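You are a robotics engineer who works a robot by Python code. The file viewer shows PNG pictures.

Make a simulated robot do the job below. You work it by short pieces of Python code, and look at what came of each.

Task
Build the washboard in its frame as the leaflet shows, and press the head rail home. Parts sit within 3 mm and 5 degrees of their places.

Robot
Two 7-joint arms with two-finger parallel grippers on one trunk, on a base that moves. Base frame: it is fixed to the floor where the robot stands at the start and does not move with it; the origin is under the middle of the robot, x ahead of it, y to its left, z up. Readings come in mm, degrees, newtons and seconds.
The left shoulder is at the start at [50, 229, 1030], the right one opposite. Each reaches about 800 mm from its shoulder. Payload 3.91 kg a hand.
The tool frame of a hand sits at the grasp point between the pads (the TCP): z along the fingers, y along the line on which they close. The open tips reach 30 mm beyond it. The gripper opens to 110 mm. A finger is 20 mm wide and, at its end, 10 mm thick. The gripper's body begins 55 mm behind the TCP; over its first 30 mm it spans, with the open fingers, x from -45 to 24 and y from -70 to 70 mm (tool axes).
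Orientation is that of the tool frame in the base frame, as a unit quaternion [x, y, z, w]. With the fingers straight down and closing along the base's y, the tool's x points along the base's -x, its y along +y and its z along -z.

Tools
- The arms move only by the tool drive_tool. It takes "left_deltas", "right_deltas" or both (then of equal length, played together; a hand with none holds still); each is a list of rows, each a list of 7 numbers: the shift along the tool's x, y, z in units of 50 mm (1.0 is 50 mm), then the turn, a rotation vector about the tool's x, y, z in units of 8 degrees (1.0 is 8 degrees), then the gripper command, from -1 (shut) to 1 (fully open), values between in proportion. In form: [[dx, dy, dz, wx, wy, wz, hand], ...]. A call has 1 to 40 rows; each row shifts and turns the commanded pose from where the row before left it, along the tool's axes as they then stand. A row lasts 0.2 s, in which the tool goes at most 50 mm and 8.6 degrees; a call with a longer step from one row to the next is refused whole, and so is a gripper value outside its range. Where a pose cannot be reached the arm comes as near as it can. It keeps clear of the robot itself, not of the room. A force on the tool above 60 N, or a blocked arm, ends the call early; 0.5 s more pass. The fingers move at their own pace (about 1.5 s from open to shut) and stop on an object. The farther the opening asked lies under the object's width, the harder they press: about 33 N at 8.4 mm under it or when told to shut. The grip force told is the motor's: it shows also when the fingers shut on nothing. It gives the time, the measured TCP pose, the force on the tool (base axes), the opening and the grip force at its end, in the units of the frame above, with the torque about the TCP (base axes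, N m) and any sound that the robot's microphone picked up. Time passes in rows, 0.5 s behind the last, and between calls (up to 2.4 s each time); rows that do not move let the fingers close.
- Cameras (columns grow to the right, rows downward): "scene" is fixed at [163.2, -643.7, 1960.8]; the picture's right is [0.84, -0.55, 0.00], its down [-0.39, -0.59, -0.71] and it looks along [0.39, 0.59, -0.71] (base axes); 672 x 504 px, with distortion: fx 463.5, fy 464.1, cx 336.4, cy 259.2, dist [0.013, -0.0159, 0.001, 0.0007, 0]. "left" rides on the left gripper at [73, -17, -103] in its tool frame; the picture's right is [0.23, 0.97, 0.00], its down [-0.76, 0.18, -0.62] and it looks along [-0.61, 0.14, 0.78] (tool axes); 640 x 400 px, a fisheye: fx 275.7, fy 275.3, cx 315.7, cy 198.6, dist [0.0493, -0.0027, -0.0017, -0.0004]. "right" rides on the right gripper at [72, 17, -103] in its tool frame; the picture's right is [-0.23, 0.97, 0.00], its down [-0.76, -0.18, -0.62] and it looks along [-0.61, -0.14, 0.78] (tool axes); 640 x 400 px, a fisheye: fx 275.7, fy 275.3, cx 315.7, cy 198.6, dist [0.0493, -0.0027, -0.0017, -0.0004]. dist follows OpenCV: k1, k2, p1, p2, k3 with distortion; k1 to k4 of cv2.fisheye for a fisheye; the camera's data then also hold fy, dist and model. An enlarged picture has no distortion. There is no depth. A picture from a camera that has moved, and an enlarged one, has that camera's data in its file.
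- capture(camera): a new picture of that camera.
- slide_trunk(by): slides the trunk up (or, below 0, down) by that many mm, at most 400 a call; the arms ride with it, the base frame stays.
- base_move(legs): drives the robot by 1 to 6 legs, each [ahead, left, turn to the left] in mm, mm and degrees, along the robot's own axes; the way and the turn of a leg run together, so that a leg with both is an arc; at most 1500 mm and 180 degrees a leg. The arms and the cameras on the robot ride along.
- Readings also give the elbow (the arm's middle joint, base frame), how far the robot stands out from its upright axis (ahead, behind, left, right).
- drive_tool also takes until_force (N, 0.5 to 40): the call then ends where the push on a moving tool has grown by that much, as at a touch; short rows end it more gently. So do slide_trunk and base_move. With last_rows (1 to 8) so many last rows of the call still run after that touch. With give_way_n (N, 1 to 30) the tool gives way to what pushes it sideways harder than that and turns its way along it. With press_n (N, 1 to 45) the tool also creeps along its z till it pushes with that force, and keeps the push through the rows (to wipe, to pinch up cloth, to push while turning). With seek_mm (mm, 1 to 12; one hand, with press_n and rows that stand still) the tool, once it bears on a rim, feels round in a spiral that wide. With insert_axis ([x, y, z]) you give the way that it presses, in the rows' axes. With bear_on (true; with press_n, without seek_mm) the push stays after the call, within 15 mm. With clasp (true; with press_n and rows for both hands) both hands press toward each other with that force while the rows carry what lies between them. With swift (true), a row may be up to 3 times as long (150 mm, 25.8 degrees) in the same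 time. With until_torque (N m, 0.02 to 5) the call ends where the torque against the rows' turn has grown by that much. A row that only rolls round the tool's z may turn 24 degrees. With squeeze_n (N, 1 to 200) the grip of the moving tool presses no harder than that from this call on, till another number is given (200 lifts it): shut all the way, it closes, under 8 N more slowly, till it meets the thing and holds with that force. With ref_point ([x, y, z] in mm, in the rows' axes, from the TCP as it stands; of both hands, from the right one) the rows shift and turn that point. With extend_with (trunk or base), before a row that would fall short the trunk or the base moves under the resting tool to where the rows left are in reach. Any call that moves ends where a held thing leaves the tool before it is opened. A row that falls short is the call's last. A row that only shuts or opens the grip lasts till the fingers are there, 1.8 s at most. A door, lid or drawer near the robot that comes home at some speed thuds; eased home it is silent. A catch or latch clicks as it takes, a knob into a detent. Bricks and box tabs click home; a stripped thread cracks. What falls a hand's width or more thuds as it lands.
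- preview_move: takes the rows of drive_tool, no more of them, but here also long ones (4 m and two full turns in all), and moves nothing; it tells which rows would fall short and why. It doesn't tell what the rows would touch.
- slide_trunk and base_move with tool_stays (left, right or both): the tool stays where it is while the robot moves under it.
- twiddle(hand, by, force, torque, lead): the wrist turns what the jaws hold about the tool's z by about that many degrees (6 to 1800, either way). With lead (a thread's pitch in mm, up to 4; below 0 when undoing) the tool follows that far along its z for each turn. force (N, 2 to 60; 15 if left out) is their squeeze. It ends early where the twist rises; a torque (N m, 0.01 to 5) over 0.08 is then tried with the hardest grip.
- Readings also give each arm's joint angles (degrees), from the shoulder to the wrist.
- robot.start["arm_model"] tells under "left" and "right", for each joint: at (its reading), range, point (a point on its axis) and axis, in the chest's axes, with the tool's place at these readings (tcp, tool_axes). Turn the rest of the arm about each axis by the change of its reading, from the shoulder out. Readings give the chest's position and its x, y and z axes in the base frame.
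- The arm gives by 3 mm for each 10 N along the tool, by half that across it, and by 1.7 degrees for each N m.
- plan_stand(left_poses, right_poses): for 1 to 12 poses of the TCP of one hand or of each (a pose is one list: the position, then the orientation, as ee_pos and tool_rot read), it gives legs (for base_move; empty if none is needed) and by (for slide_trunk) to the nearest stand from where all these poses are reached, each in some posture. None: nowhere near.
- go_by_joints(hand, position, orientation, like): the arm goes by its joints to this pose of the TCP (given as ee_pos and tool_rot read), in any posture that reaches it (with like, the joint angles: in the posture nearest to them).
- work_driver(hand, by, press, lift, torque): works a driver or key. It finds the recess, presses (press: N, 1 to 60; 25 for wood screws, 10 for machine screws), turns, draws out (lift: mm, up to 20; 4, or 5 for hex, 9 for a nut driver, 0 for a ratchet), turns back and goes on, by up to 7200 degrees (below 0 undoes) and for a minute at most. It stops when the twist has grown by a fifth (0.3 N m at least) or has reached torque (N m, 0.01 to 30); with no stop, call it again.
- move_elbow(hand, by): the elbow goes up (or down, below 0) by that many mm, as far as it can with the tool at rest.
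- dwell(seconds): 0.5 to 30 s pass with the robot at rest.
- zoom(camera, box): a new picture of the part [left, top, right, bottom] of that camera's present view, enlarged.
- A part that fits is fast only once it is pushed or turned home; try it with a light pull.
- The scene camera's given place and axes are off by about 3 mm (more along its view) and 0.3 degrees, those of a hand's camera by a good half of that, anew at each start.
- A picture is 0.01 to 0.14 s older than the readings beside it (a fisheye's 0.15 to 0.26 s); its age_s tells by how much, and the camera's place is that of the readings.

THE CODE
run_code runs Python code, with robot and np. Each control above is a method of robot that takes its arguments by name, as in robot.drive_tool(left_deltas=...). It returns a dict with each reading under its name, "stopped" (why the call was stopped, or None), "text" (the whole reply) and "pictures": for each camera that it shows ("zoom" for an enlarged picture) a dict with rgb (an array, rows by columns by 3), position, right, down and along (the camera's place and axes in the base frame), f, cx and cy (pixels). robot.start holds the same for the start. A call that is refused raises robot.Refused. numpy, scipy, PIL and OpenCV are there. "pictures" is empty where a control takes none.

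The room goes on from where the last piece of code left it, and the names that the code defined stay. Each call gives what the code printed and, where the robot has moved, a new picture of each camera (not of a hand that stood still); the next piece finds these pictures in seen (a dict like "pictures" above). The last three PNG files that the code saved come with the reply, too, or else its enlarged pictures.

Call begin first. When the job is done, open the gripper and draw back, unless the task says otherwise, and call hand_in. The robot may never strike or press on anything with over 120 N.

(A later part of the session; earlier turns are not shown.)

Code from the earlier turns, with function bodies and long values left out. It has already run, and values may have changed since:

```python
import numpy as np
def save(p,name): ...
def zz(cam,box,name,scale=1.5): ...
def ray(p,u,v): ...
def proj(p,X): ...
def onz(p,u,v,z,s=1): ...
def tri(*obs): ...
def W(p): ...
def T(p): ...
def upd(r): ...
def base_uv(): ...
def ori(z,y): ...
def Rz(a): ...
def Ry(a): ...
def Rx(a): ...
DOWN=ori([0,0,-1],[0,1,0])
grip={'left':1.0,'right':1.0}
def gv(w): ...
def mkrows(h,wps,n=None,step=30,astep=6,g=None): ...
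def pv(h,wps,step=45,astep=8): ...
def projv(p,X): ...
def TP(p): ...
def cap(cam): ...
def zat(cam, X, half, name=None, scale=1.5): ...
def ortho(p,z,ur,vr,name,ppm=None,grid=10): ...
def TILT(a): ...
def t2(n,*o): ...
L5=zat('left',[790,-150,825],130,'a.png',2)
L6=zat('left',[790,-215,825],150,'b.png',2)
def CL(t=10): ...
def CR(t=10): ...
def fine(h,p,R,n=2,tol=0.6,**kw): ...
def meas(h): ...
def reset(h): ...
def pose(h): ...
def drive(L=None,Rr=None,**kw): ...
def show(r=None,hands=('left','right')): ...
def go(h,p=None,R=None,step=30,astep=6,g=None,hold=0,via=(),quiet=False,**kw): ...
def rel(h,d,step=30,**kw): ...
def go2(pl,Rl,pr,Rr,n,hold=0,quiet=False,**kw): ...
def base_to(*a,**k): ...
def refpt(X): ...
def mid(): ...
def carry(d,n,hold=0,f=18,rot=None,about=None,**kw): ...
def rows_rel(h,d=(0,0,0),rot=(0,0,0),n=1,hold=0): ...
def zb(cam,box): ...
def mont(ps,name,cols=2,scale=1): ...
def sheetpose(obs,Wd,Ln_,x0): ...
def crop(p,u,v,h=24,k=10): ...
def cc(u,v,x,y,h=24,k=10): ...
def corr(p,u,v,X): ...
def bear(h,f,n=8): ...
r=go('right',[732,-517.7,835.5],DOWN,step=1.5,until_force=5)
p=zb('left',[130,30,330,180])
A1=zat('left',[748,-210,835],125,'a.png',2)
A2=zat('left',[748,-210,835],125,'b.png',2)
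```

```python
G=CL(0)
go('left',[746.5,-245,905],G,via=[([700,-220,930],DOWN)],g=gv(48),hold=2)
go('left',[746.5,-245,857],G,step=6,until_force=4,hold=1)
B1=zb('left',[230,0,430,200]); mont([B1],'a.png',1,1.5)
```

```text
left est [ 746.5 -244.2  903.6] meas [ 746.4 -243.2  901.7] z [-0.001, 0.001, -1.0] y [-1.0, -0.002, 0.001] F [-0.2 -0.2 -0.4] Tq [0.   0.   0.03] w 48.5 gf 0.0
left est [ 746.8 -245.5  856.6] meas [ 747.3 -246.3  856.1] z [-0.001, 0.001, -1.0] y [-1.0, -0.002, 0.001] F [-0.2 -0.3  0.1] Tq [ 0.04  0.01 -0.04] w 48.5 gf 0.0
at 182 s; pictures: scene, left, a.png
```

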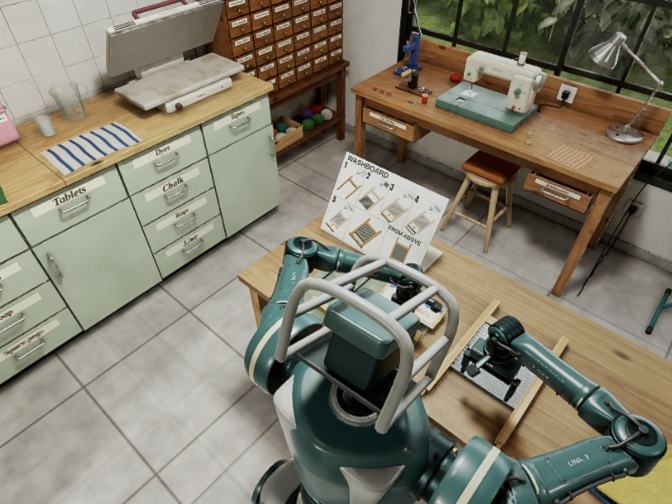

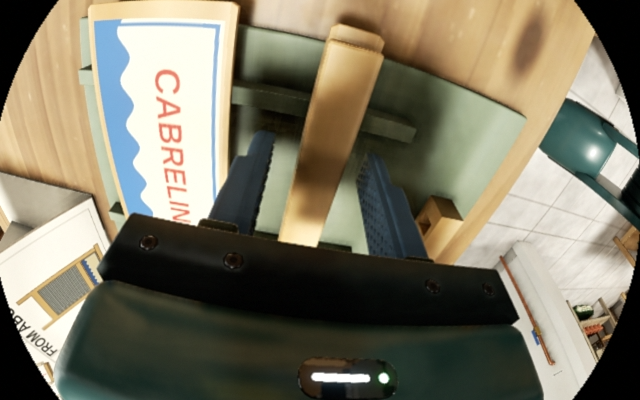

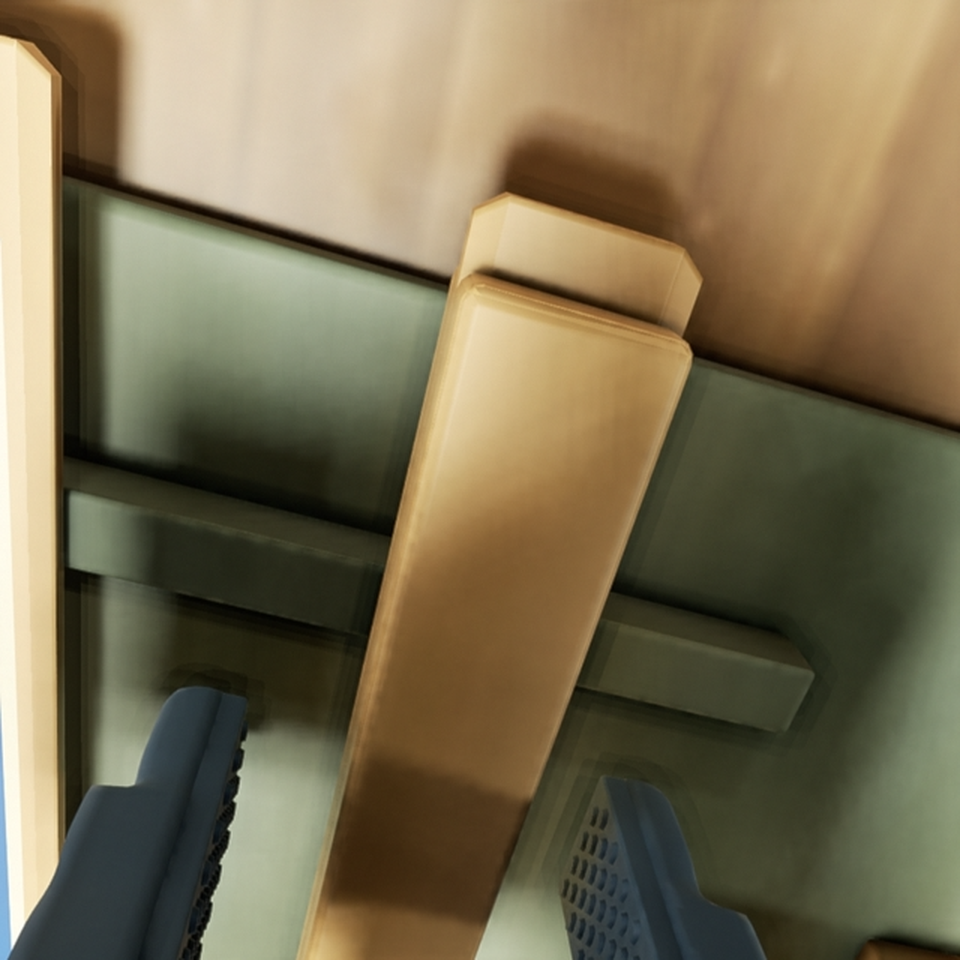

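```python
print([onz(B1,u,v,838,1.5).round(1).tolist() for u,v in[(507,193),(683,247)]],[onz(B1,u,v,846,1.5).round(1).tolist() for u,v in[(470,285),(690,355),(310,959),(475,959)]])
def close(h,g=-1,n=1,**kw):
    grip[h]=g; rows=[[0,0,0,0,0,0,g]]*n+[[0,0,0,0,0,0,g]]*3
    r=drive(rows if h=='left' else None,rows if h=='right' else None,**kw); show(r,(h,)); return r
close('left',-1,3)
BT=[320,10,395,85]
B2=zb('left',BT); P0=pose('left')
go('left',[746.5,-245,900],G,step=8,hold=2)
B3=zb('left',BT); mont([B2,B3],'a.png')
go('right',[620,-519,900],DOWN,hold=2)
Fa=zat('right',[625,-411,815],35); Fb=zat('right',[625,-624,815],35); mont([Fa,Fb],'b.png',scale=1.25)
```

```text
[[753.7, -314.4, 838.0], [736.0, -314.3, 838.0]] [[755.7, -307.3, 846.0], [734.0, -306.7, 846.0], [756.1, -226.1, 846.0], [733.9, -231.3, 846.0]]
left est [ 747.  -245.8  856.5] meas [ 747.3 -246.3  856. ] z [-0.002, 0.001, -1.0] y [-1.0, -0.002, 0.002] F [-0.1  0.1  0.1] Tq [-0.01  0.01  0.02] w 23.1 gf 33.1
left est [ 746.6 -244.8  900.5] meas [ 746.8 -244.3  901.6] z [-0.001, -0.0, -1.0] y [-1.0, -0.002, 0.001] F [ 0.  -0.3 -0.8] Tq [-0.01 -0.02 -0.02] w 23.1 gf 32.7
right est [ 618.7 -519.   900.8] meas [ 617.1 -518.9  901.8] z [0.001, -0.001, -1.0] y [-0.001, 1.0, -0.001] F [-0.2  0.1  0. ] Tq [-0.02  0.01  0.01] w 109.7 gf 0.0
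at 187 s; pictures: scene, right, left, a.png, b.png
```

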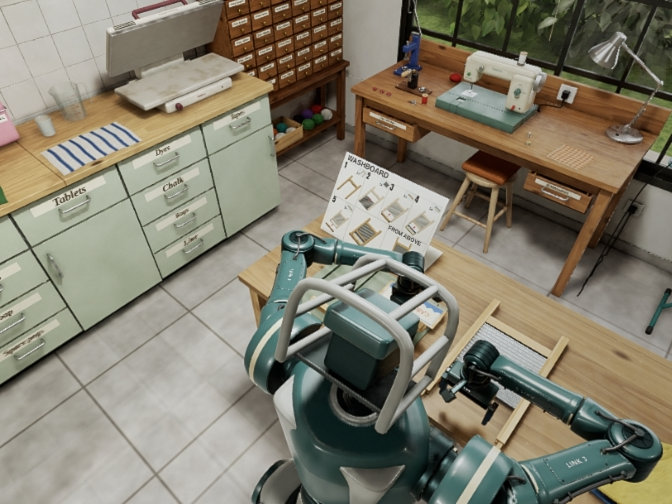

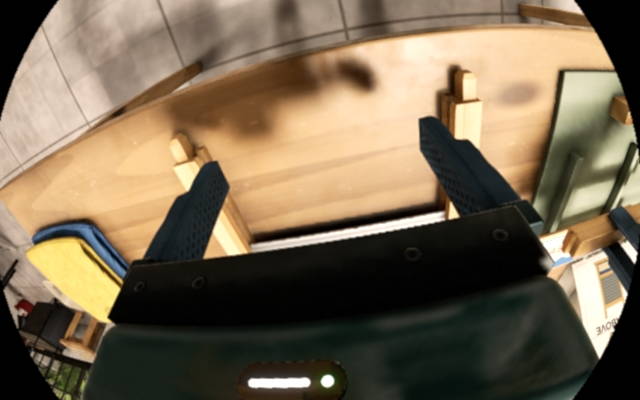

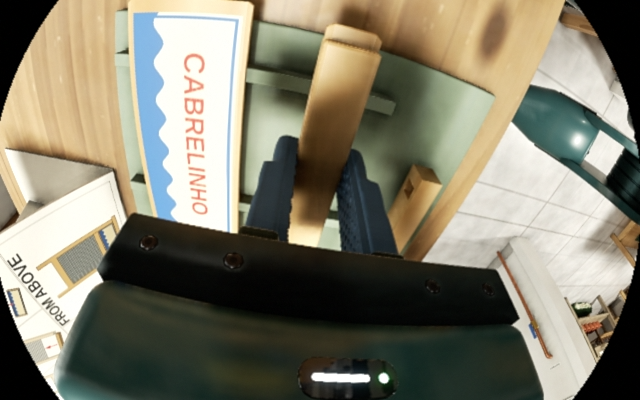

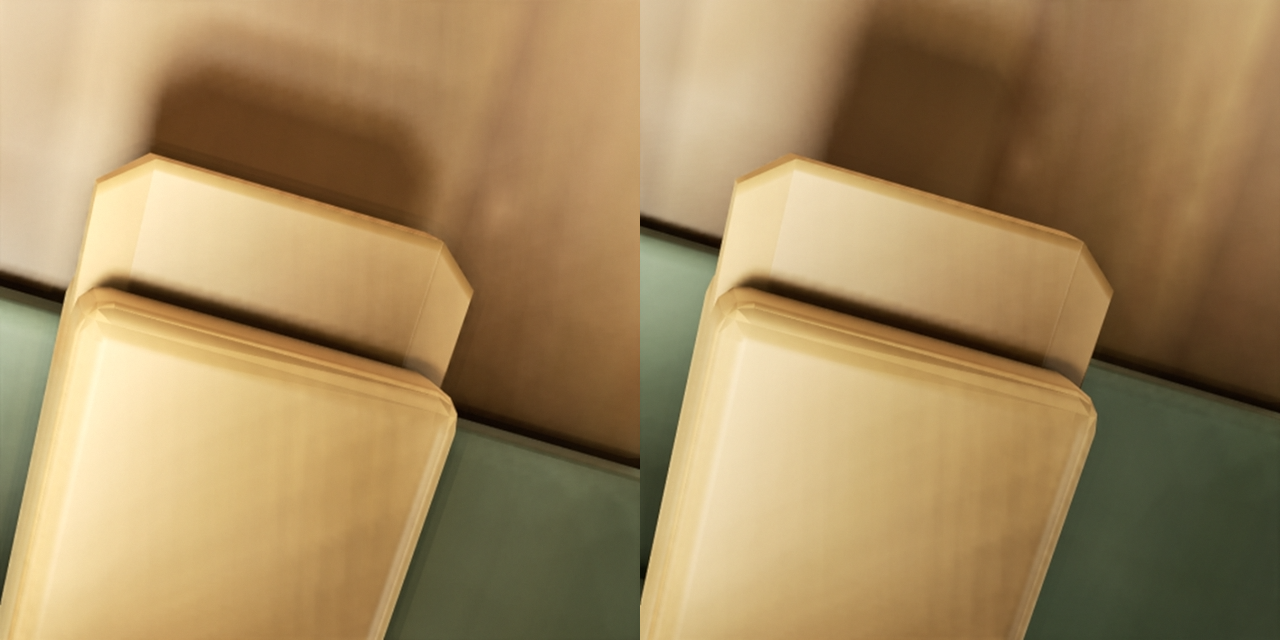

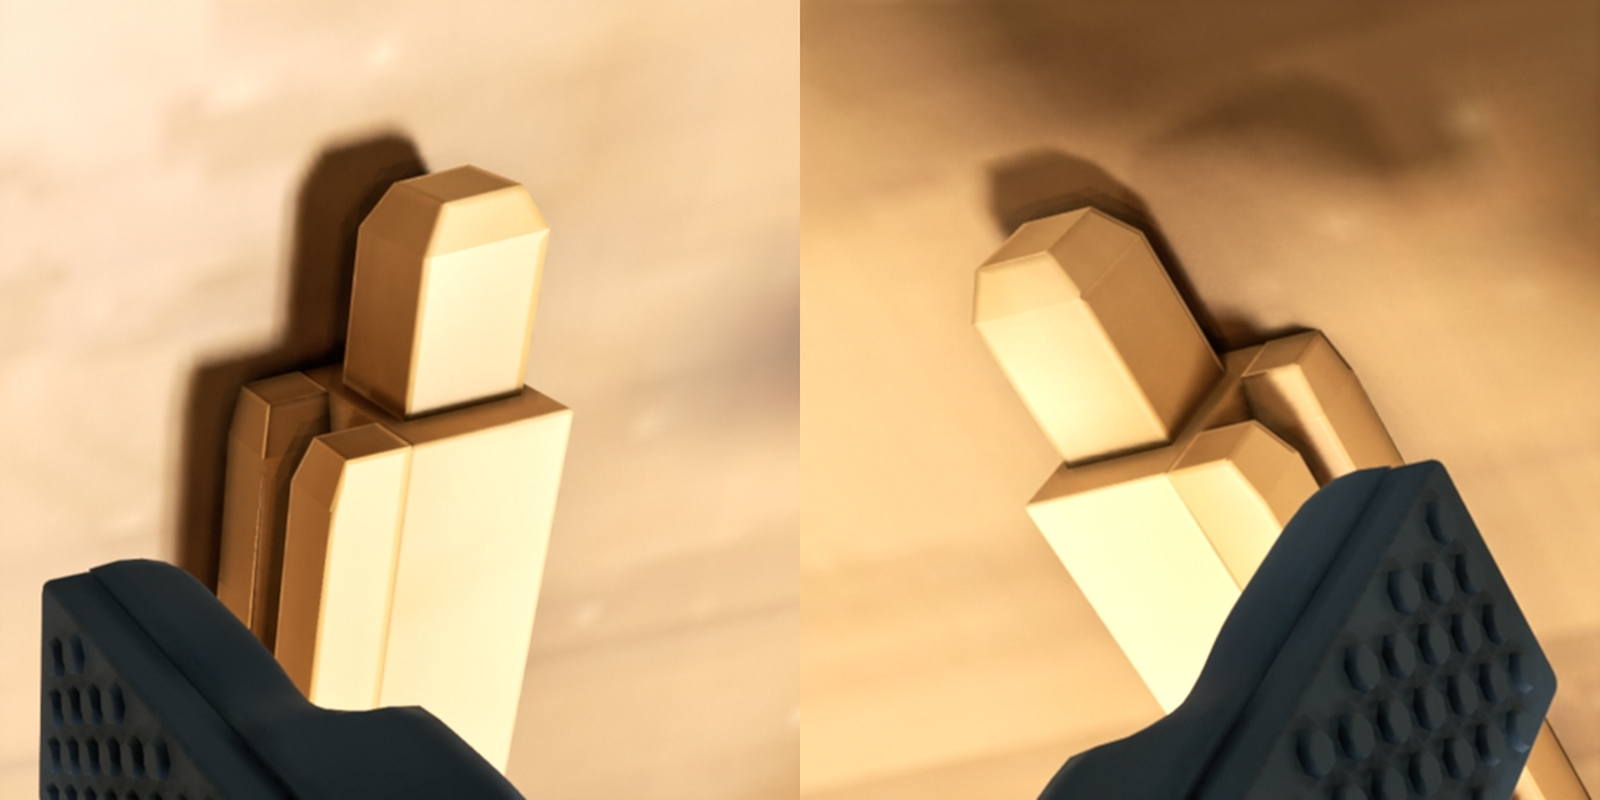

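```python
FL=onz(Fa,411,446,826.3,1.25); FR=onz(Fb,367,474,826.3,1.25); print(FL,FR)
print([onz(B2,u,v,838).round(1).tolist() for u,v in[(97,181),(151,154),(443,242),(473,291)]],P0[0])
go('right',[640,-800,960],DOWN)
go('left',[606,-553.5,880],G,via=[([700,-400,900],G)],hold=2)
B4=zb('left',[230,0,430,200]); mont([B4],'a.png',1,1.5)
```

```text
[ 621.69 -409.97  826.3 ] [ 623.89 -626.09  826.3 ]
[[758.1, -312.3, 838.0], [755.3, -314.2, 838.0], [737.0, -314.2, 838.0], [734.2, -312.2, 838.0]] [ 746.97 -245.75  856.45]
right off by [-2.  -4.4 -3.3] [-0.1 -0.1  0.4]
right est [ 638.  -804.4  956.7] meas [ 638.  -804.4  956.7] z [0.002, 0.002, -1.0] y [0.007, 1.0, 0.002] F [-0.4  0.2 -0.4] Tq [-0.03 -0.01 -0.04] w 109.7 gf 0.1
left est [ 605.6 -552.7  879.9] meas [ 605.1 -551.6  879.7] z [0.001, -0.001, -1.0] y [-1.0, 0.002, -0.001] F [ 0.1 -0.8 -0.8] Tq [-0.04  0.   -0.03] w 23.1 gf 33.4
at 193 s; pictures: scene, right, left, a.png
```

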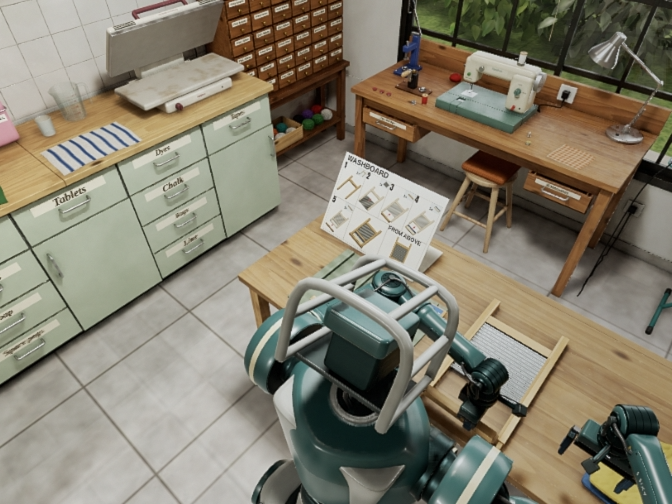

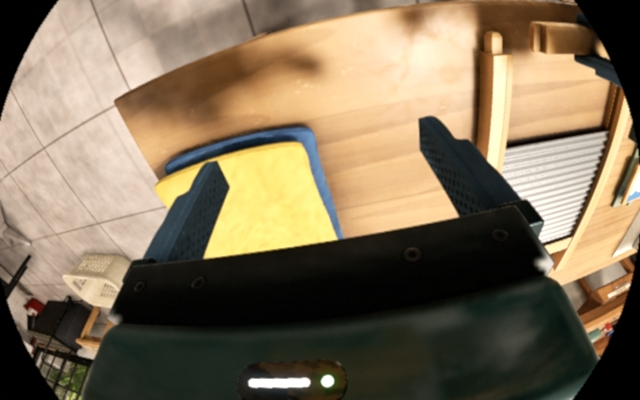

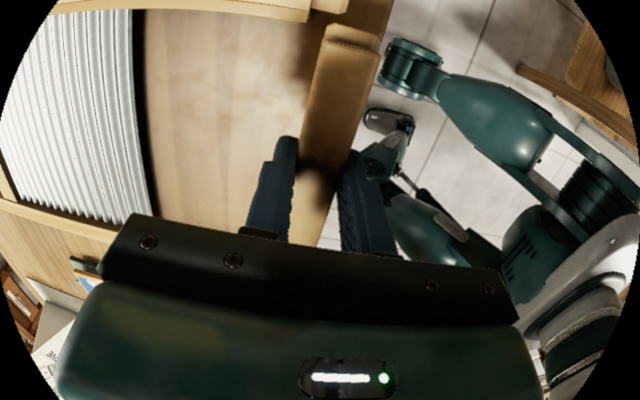

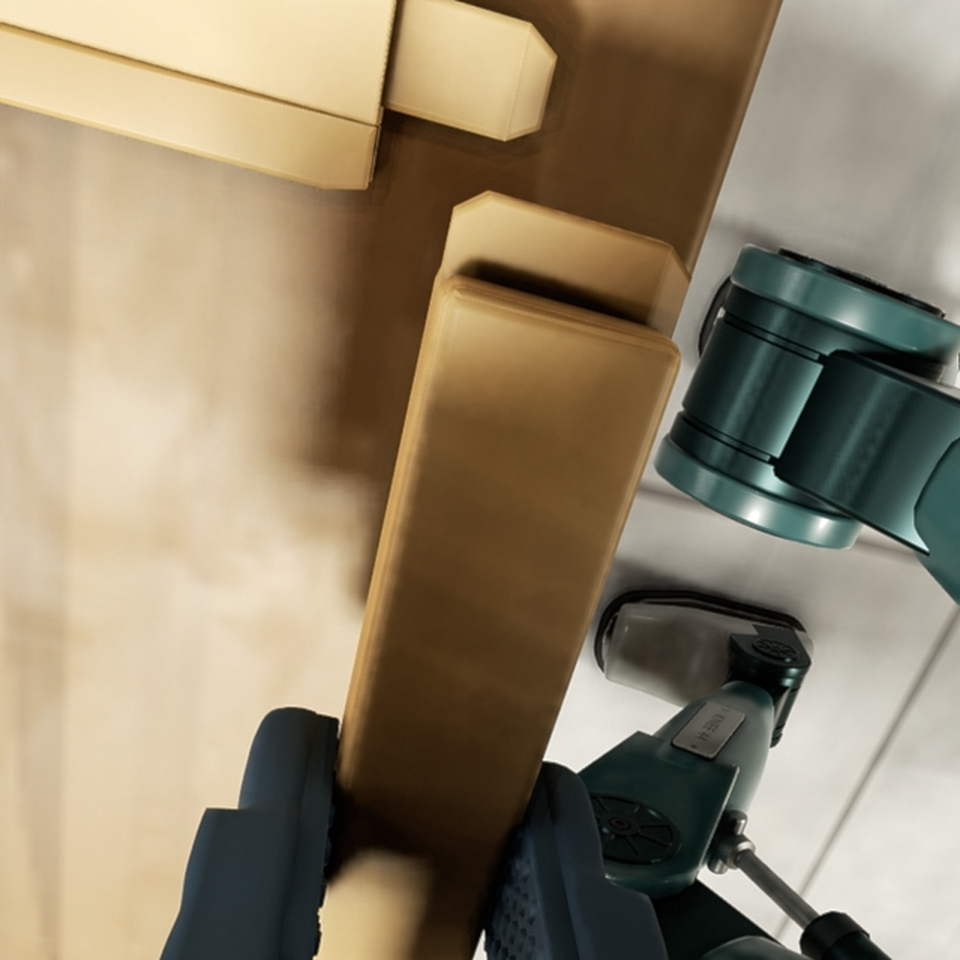

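```python
zt=pose('left')[0][2]-18.5
print('seam',onz(B4,377,125,826.3,1.5),onz(B4,0,23,826.3,1.5),'tongue',onz(B4,489,191,zt,1.5),onz(B4,670,245,zt,1.5))
G2=Rz(0.35)@G
go('left',[606,-553.5,846],G2,step=8,until_force=3,hold=1)
go('left',[606,-553.5,835],G2,step=3,until_force=3,hold=2)
BT=[280,0,390,110]
B5=zb('left',BT); mont([B5],'a.png',1,1.5)
B6=zat('right',[615,-622,815],40,'b.png')
```

```text
seam [ 623.44 -621.61  826.3 ] [ 666.03 -621.05  826.3 ] tongue [ 611.6  -619.46  861.37] [ 593.66 -619.26  861.37]
left est [ 605.8 -554.1  845.7] meas [ 605.4 -555.1  845.3] z [0.001, -0.002, -1.0] y [-1.0, -0.005, -0.001] F [ 0.6  0.8 -0.8] Tq [-0.04  0.03  0.02] w 23.1 gf 33.1
left est [ 605.8 -553.2  835.2] meas [ 605.3 -552.7  835.6] z [0.001, -0.001, -1.0] y [-1.0, -0.005, -0.001] F [ 0.3  0.2 -0.8] Tq [-0.03  0.01 -0.01] w 23.1 gf 33.2
at 196 s; pictures: scene, left, a.png, b.png
```

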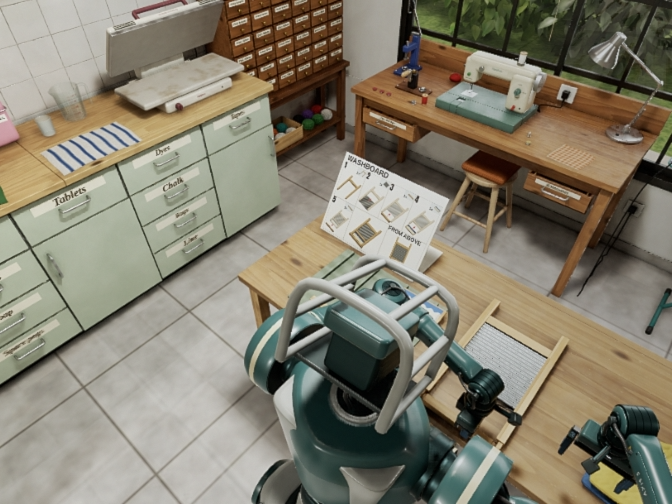

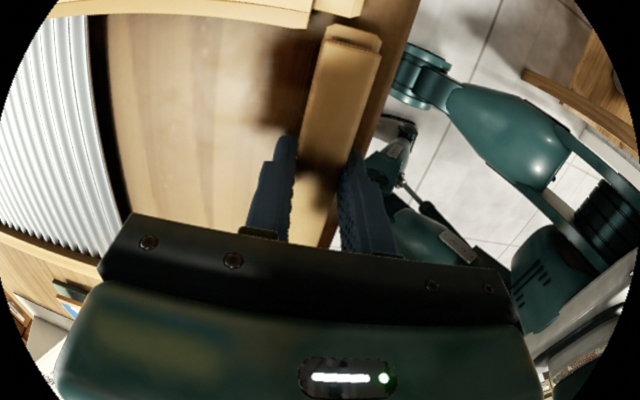

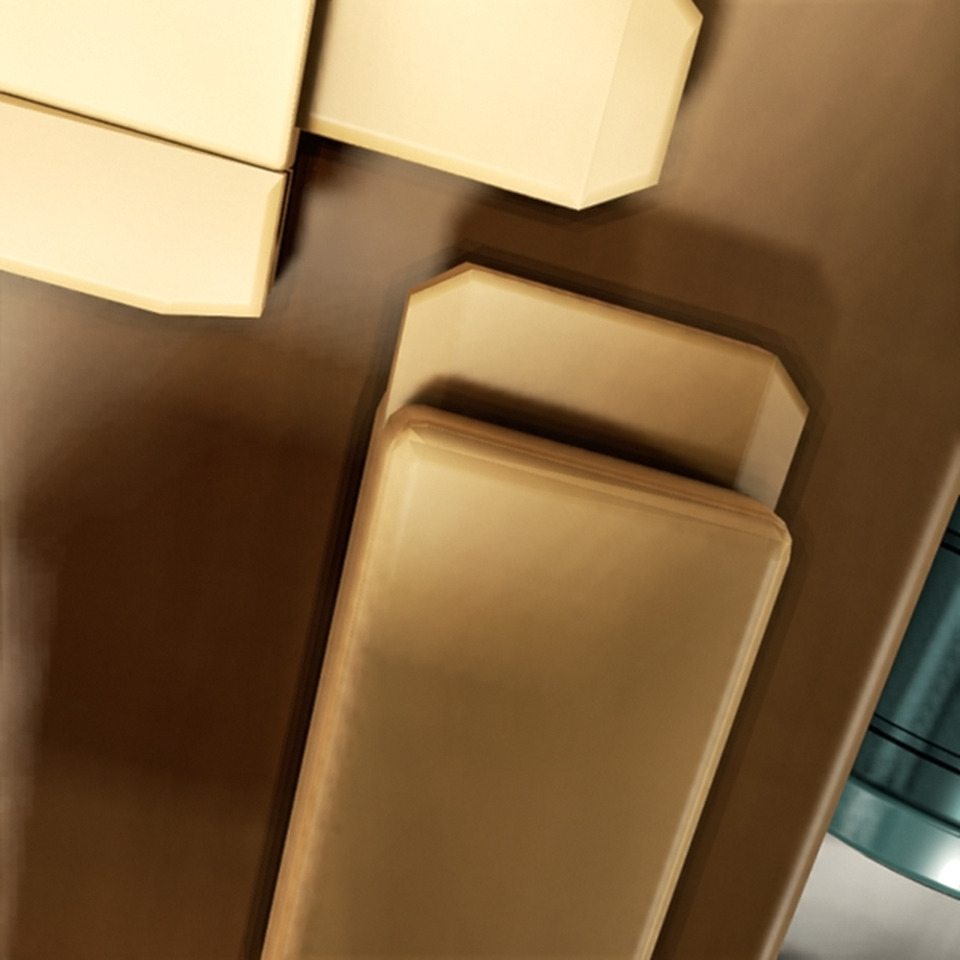

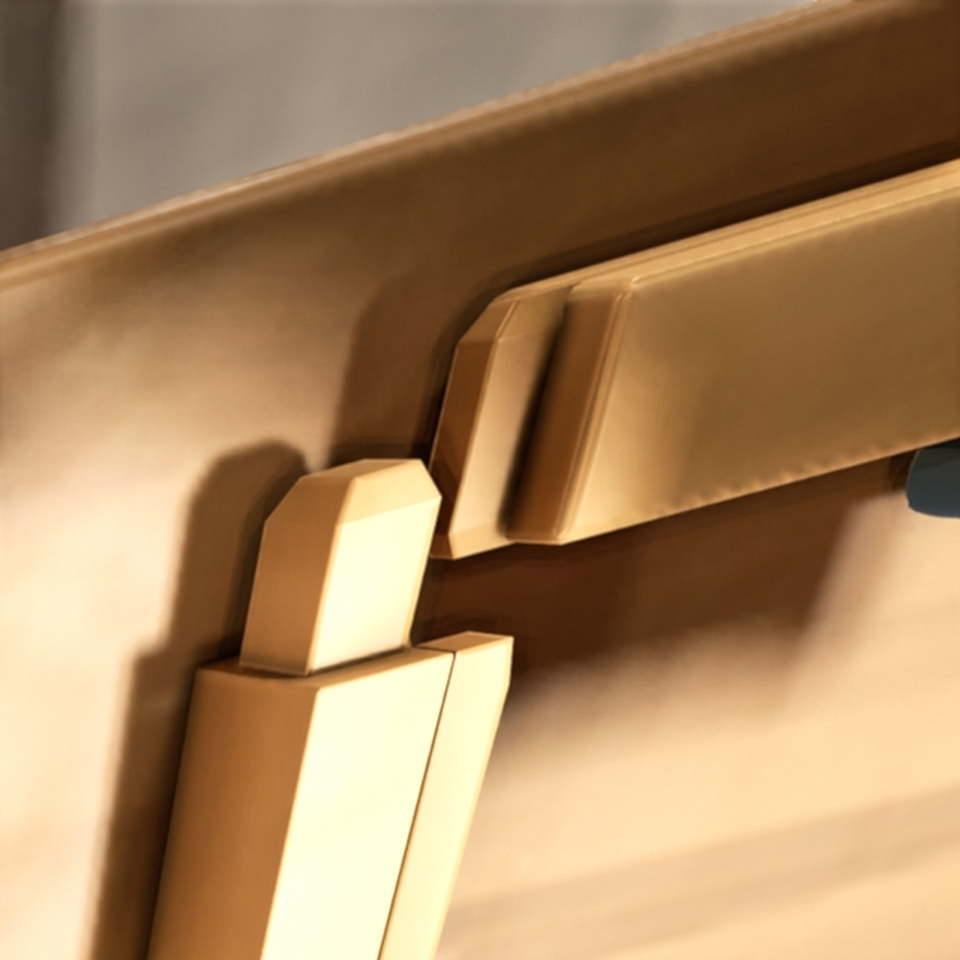

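```python
a=t2('seam',(B5,288,171,1.5),(B6,454,653,1.5))
b=t2('lip corner',(B5,261,317,1.5),(B6,513,637,1.5))
c=t2('tongue near top',(B5,775,357,1.5),(B6,497,343,1.5))
d=t2('tenon shoulder in',(B5,580,208,1.5),(B6,441,497,1.5))
e=t2('rail top near',(B5,785,535,1.5),(B6,635,281,1.5))
print('tongue-seam',c-a,'railtop-seam',e-a)
```

```text
seam [ 623.4 -622.8  830. ] [0.48, 0.48]
lip corner [ 623.3 -616.7  830.3] [0.6, 0.6]
tongue near top [ 595.1 -620.8  820.8] [0.76, 0.76]
tenon shoulder in [ 608.2 -624.7  823.7] [0.69, 0.69]
rail top near [ 592.5 -613.1  827.6] [1.24, 1.24]
tongue-seam [-28.31   2.01  -9.25] railtop-seam [-30.91   9.67  -2.38]
at 196 s; pictures: none, as the robot has not moved
```

```python
go('left',[606,-553.3,834.7],G2,hold=1)
r=go('left',[648,-553.1,834.7],G2,step=2,until_force=3,hold=3)
B6=zat('right',[640,-622,815],40); B5=zb('left',[250,0,400,150]); B7=zat('right',[640,-415,815],50); mont([B5,B6,B7],'a.png')
```

```text
left est [ 605.7 -553.2  834.9] meas [ 604.9 -553.   835.4] z [-0.001, 0.001, -1.0] y [-1.0, -0.006, 0.001] F [ 0.8 -0.4 -1. ] Tq [-0.03 -0.   -0.01] w 23.1 gf 32.8
STOPPED: stopped in row 11 (left hand): the force on the tool changed by as much as was asked; the commanded pose now lies on the row's line, as far along as the tool got
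left est [ 622.5 -552.8  834.7] meas [ 622.5 -552.8  834.7] z [0.006, 0.005, -1.0] y [-1.0, -0.005, -0.006] F [ 0.1 -1.4  0.8] Tq [-0.05 -0.03 -0.07] w 23.1 gf 32.7
at 199 s; pictures: scene, left, a.png
```

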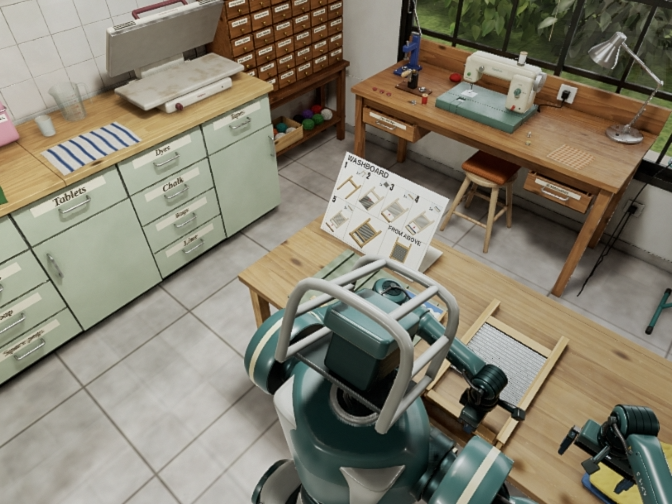

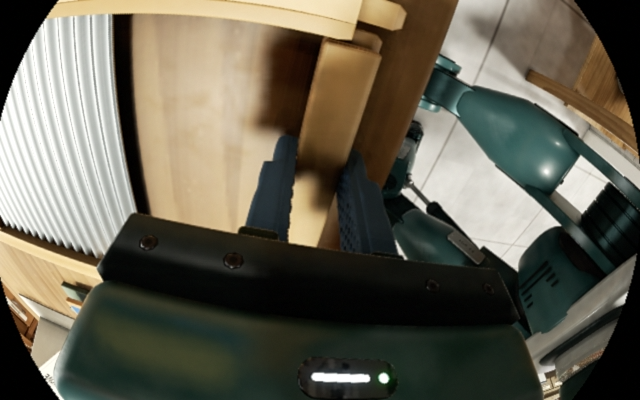

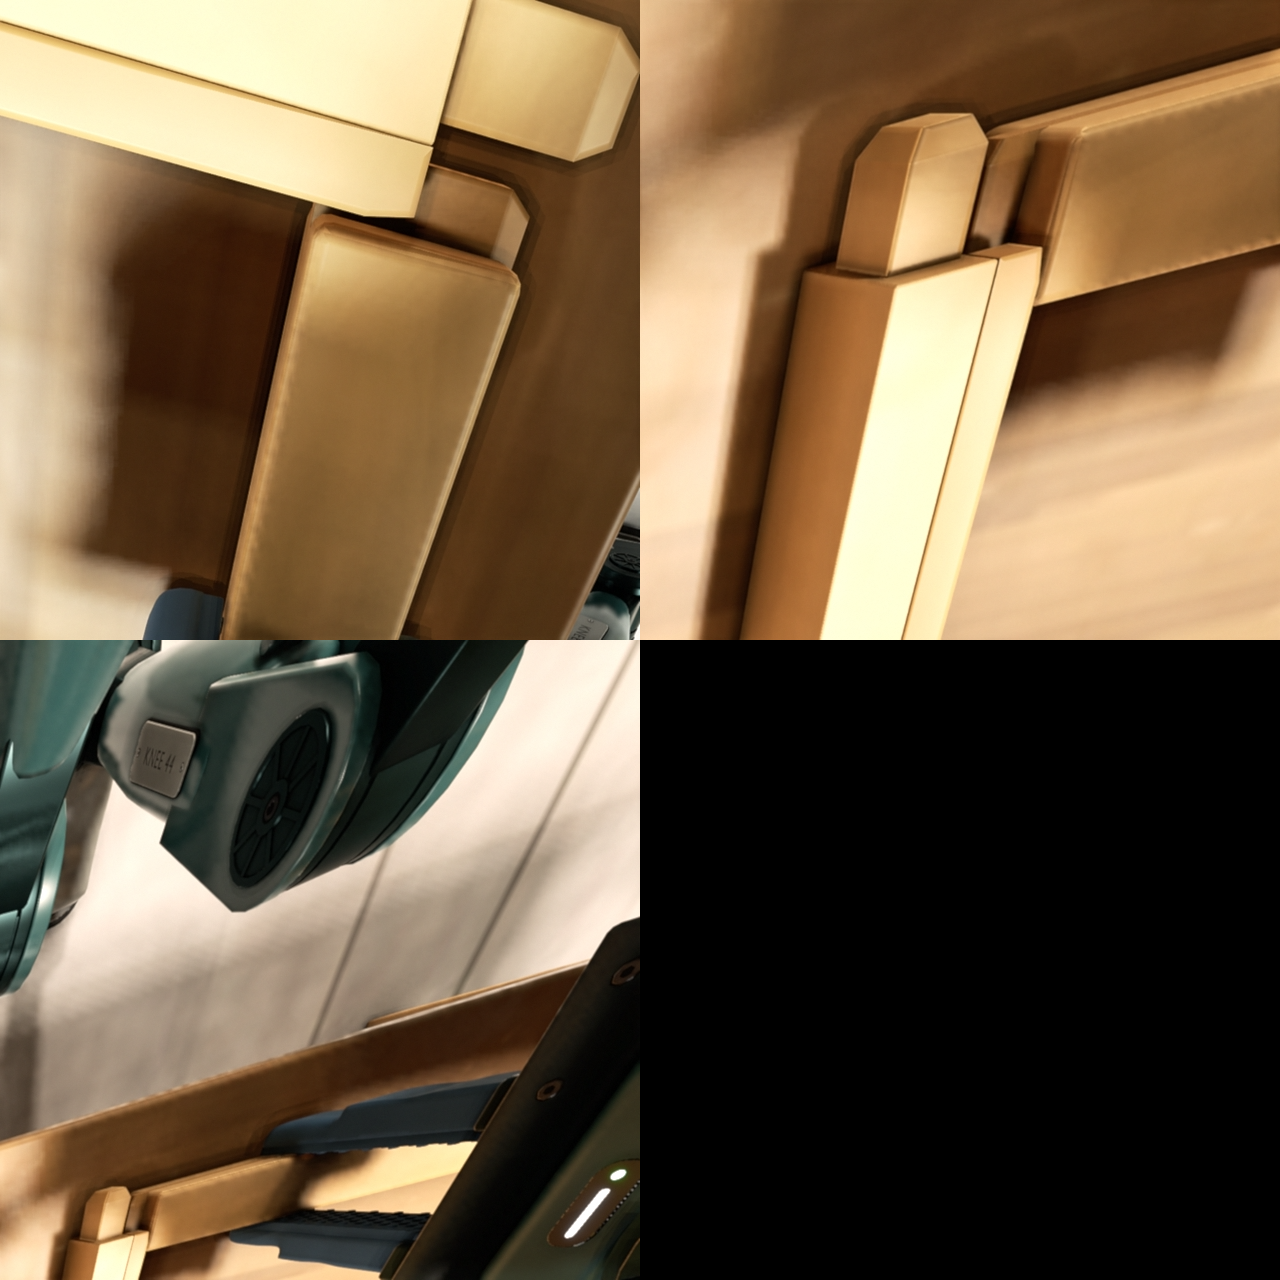

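```python
tq=[]
for i in range(4):
    r=upd(robot.dwell(seconds=0.6)); tq.append(np.r_[T(r['left_mean force'] if 'left_mean force' in r else r['left_force']),T(r['left_wrist_torque'])])
print(np.mean(tq,0))
print('shoulder',onz(B5,330,212,817),onz(B5,510,268,817),'lip',onz(B5,365,216,826.3),onz(B5,0,117,826.3),'seam',onz(B5,432,147,826.3),'tongue end',onz(B5,511,187,817))
zat('scene',[625,-420,815],45,'a.png')
```

```text
[ 0.06 -0.28  2.32 -0.   -0.02 -0.08]
shoulder [ 631.86 -614.07  817.  ] [ 610.29 -613.6   817.  ] lip [ 628.84 -615.41  826.3 ] [ 665.84 -615.02  826.3 ] seam [ 624.04 -622.49  826.3 ] tongue end [ 613.15 -620.89  817.  ]
at 202 s; pictures: scene, a.png
```

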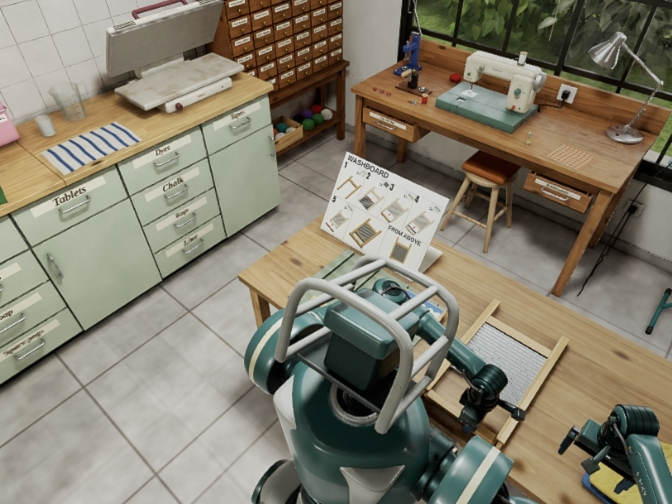

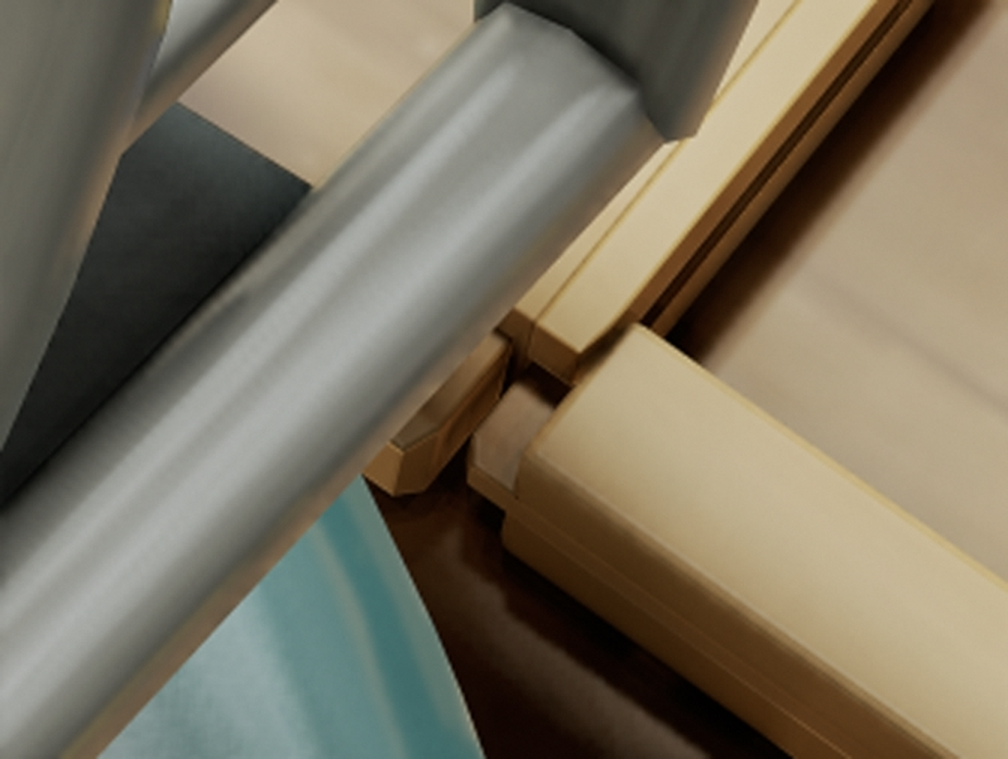

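```python
def mf(h,n=2):
    tq=[]
    for i in range(n):
        r=upd(robot.dwell(seconds=0.6)); tq.append(np.r_[T(r.get(h+'_mean force',r[h+'_force'])),T(r[h+'_wrist_torque'])])
    m=np.mean(tq,0); print(h,'mean F',m[:3].round(1),'Tq',m[3:].round(2)); return m
rel('left',[0,0,1.2],hold=1); mf('left')
r=rel('left',[35,0.2,0],step=2.5,until_force=4,hold=1); mf('left')
if not r['stopped']:
    r=rel('left',[46,0.3,0],step=3,until_force=4,hold=1); mf('left')
B5=zb('left',[200,0,400,200]); mont([B5],'a.png')
```

```text
left est [ 622.4 -552.8  835.3] meas [ 622.3 -552.8  834.8] z [0.005, 0.004, -1.0] y [-1.0, -0.005, -0.005] F [-0.2 -1.6 -0.3] Tq [-0.03 -0.   -0.06] w 23.1 gf 32.8
left mean F [ 0.  -0.2 -0.8] Tq [-0.02  0.   -0.01]
left est [ 657.6 -551.7  835.2] meas [ 657.8 -550.3  835.1] z [0.004, 0.003, -1.0] y [-1.0, -0.005, -0.004] F [ 0.5  0.3 -1.2] Tq [-0.04 -0.04  0.  ] w 23.1 gf 33.1
left mean F [-0.1  0.1 -0.6] Tq [-0.   -0.01 -0.02]
left est [ 703.  -551.9  835.2] meas [ 701.9 -552.8  835.1] z [0.003, 0.003, -1.0] y [-1.0, -0.005, -0.003] F [-0.5  0.2 -1. ] Tq [ 0.   -0.03  0.  ] w 23.1 gf 33.4
left mean F [-0.2 -0.2 -0. ] Tq [-0.03  0.03 -0.02]
at 213 s; pictures: scene, left, a.png
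```

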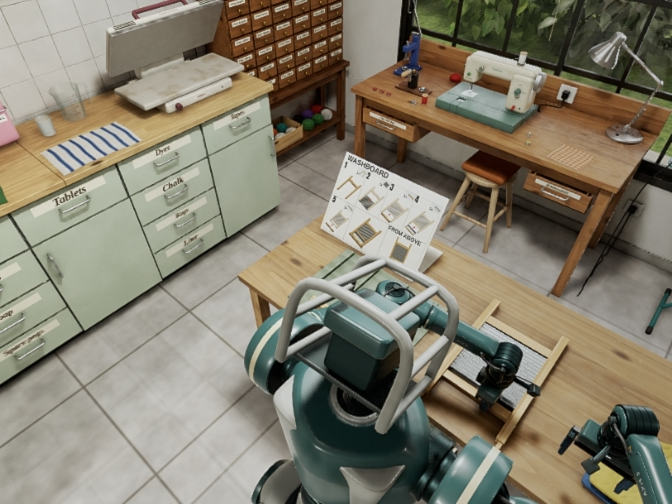

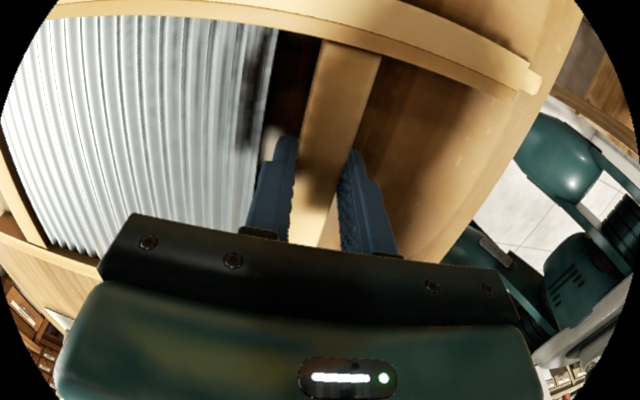

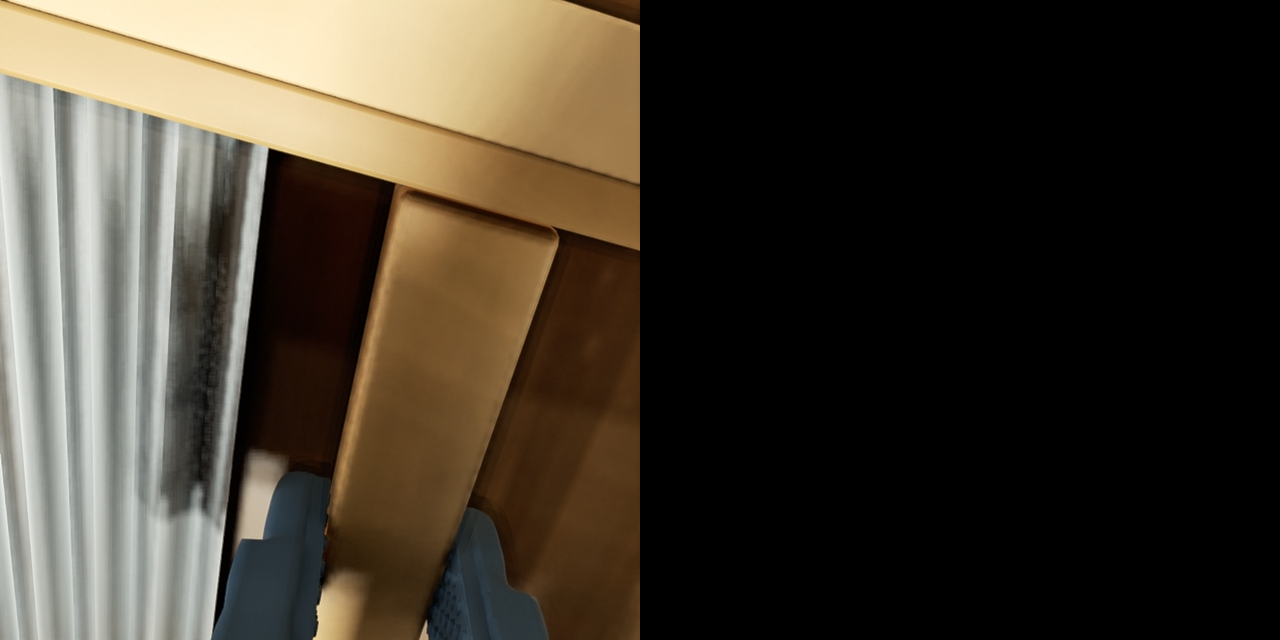

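```python
print('sheet edge',onz(B5,268,148,815.5),'rail front',onz(B5,397,185,815))
close('left',gv(31),2)
rel('left',[0,0,60],step=10)
go('left',[760,-260,950],G,g=gv(100))
go('right',[665,-517.5,890],DOWN,g=gv(90),via=[([660,-600,940],DOWN)])
go('right',[668,-517.5,836],DOWN,step=10,until_force=4)
r=go('right',[701.5,-517.3,836],DOWN,step=1.5,until_force=3.5,hold=2)
mf('right')
```

```text
sheet edge [ 733.29 -612.43  815.5 ] rail front [ 714.17 -612.35  815.  ]
left est [ 703.  -552.   835.2] meas [ 703.  -552.3  835.2] z [0.003, 0.003, -1.0] y [-1.0, -0.005, -0.003] F [-0.1  0.  -0. ] Tq [ 0.02 -0.01  0.02] w 31.3 gf 0.1
left est [ 702.4 -551.2  895.8] meas [ 701.3 -549.6  897. ] z [0.003, 0.003, -1.0] y [-1.0, -0.005, -0.003] F [-0.5  0.4 -0.6] Tq [-0.03 -0.03  0.01] w 31.3 gf 0.1
left est [ 760.3 -258.2  949.5] meas [ 760.8 -256.   948.8] z [-0.004, 0.0, -1.0] y [-1.0, -0.002, 0.004] F [-1.   0.4 -0.7] Tq [0.01 0.02 0.  ] w 99.9 gf 0.1
right est [ 665.4 -517.5  889.5] meas [ 665.7 -517.5  889.1] z [-0.0, -0.002, -1.0] y [0.001, 1.0, -0.002] F [-0.2  0.7  0.4] Tq [-0.01  0.01  0.01] w 89.6 gf 0.0
right est [ 668.2 -516.5  835.7] meas [ 668.5 -515.4  835.3] z [0.001, -0.001, -1.0] y [-0.0, 1.0, -0.001] F [ 0.1 -0.2  0.7] Tq [ 0.02  0.01 -0.06] w 89.6 gf 0.0
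right est [ 701.  -517.1  835.5] meas [ 700.1 -516.8  834.6] z [0.001, -0.001, -1.0] y [0.0, 1.0, -0.001] F [-0.7  0.1  0.3] Tq [ 0.01 -0.02  0.  ] w 89.7 gf 0.1
right mean F [ 0.1  0.  -0.2] Tq [ 0.01  0.02 -0.01]
at 230 s; pictures: scene, right, left
```

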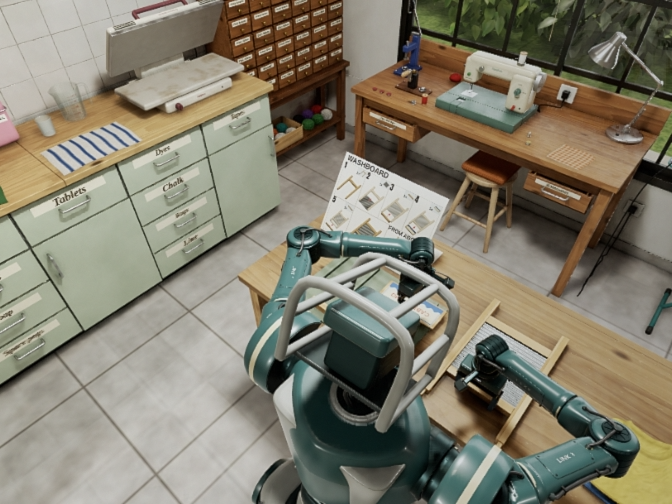

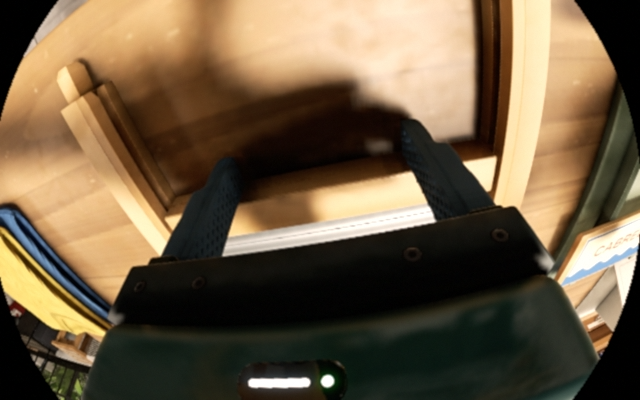

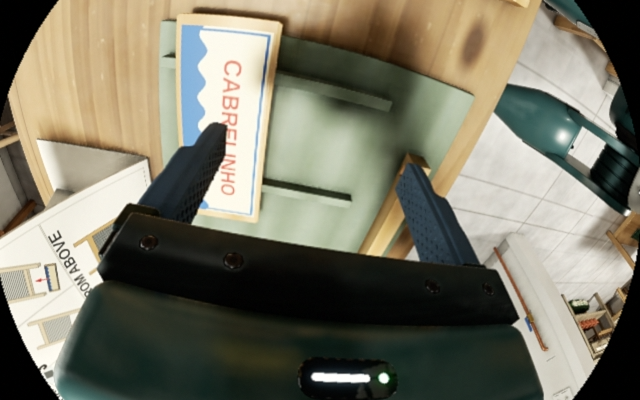

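```python
r=rel('right',[4,0,0],step=0.7,until_force=2.2,hold=1); mf('right',1)
rel('right',[-15,0,0],quiet=True)
go('right',[640,-800,950],DOWN,via=[([686,-517,900],DOWN)],g=1,hold=1)
C1=zb('left',[150,0,320,170]); C2=zb('left',[160,130,300,270]); mont([C1,C2],'a.png',scale=1.25)
C3=zat('right',[720,-560,820],70,'b.png')
```

```text
STOPPED: stopped in row 4 (right hand): the force on the tool changed by as much as was asked; the commanded pose now lies on the row's line, as far along as the tool got
right est [ 700.7 -515.8  837. ] meas [ 700.7 -515.8  837. ] z [0.002, -0.002, -1.0] y [-0.001, 1.0, -0.002] F [-0.1 -0.8  1.1] Tq [-0.01 -0.03 -0.03] w 89.6 gf 0.1
right mean F [-0.2 -0.1 -0.2] Tq [-0.02 -0.    0.01]
right est [ 638.9 -800.6  950. ] meas [ 637.9 -801.2  949.9] z [-0.004, 0.003, -1.0] y [-0.001, 1.0, 0.003] F [-0.2 -0.6  0. ] Tq [-0.02  0.01  0.02] w 109.7 gf 0.1
at 235 s; pictures: scene, right, a.png, b.png
```

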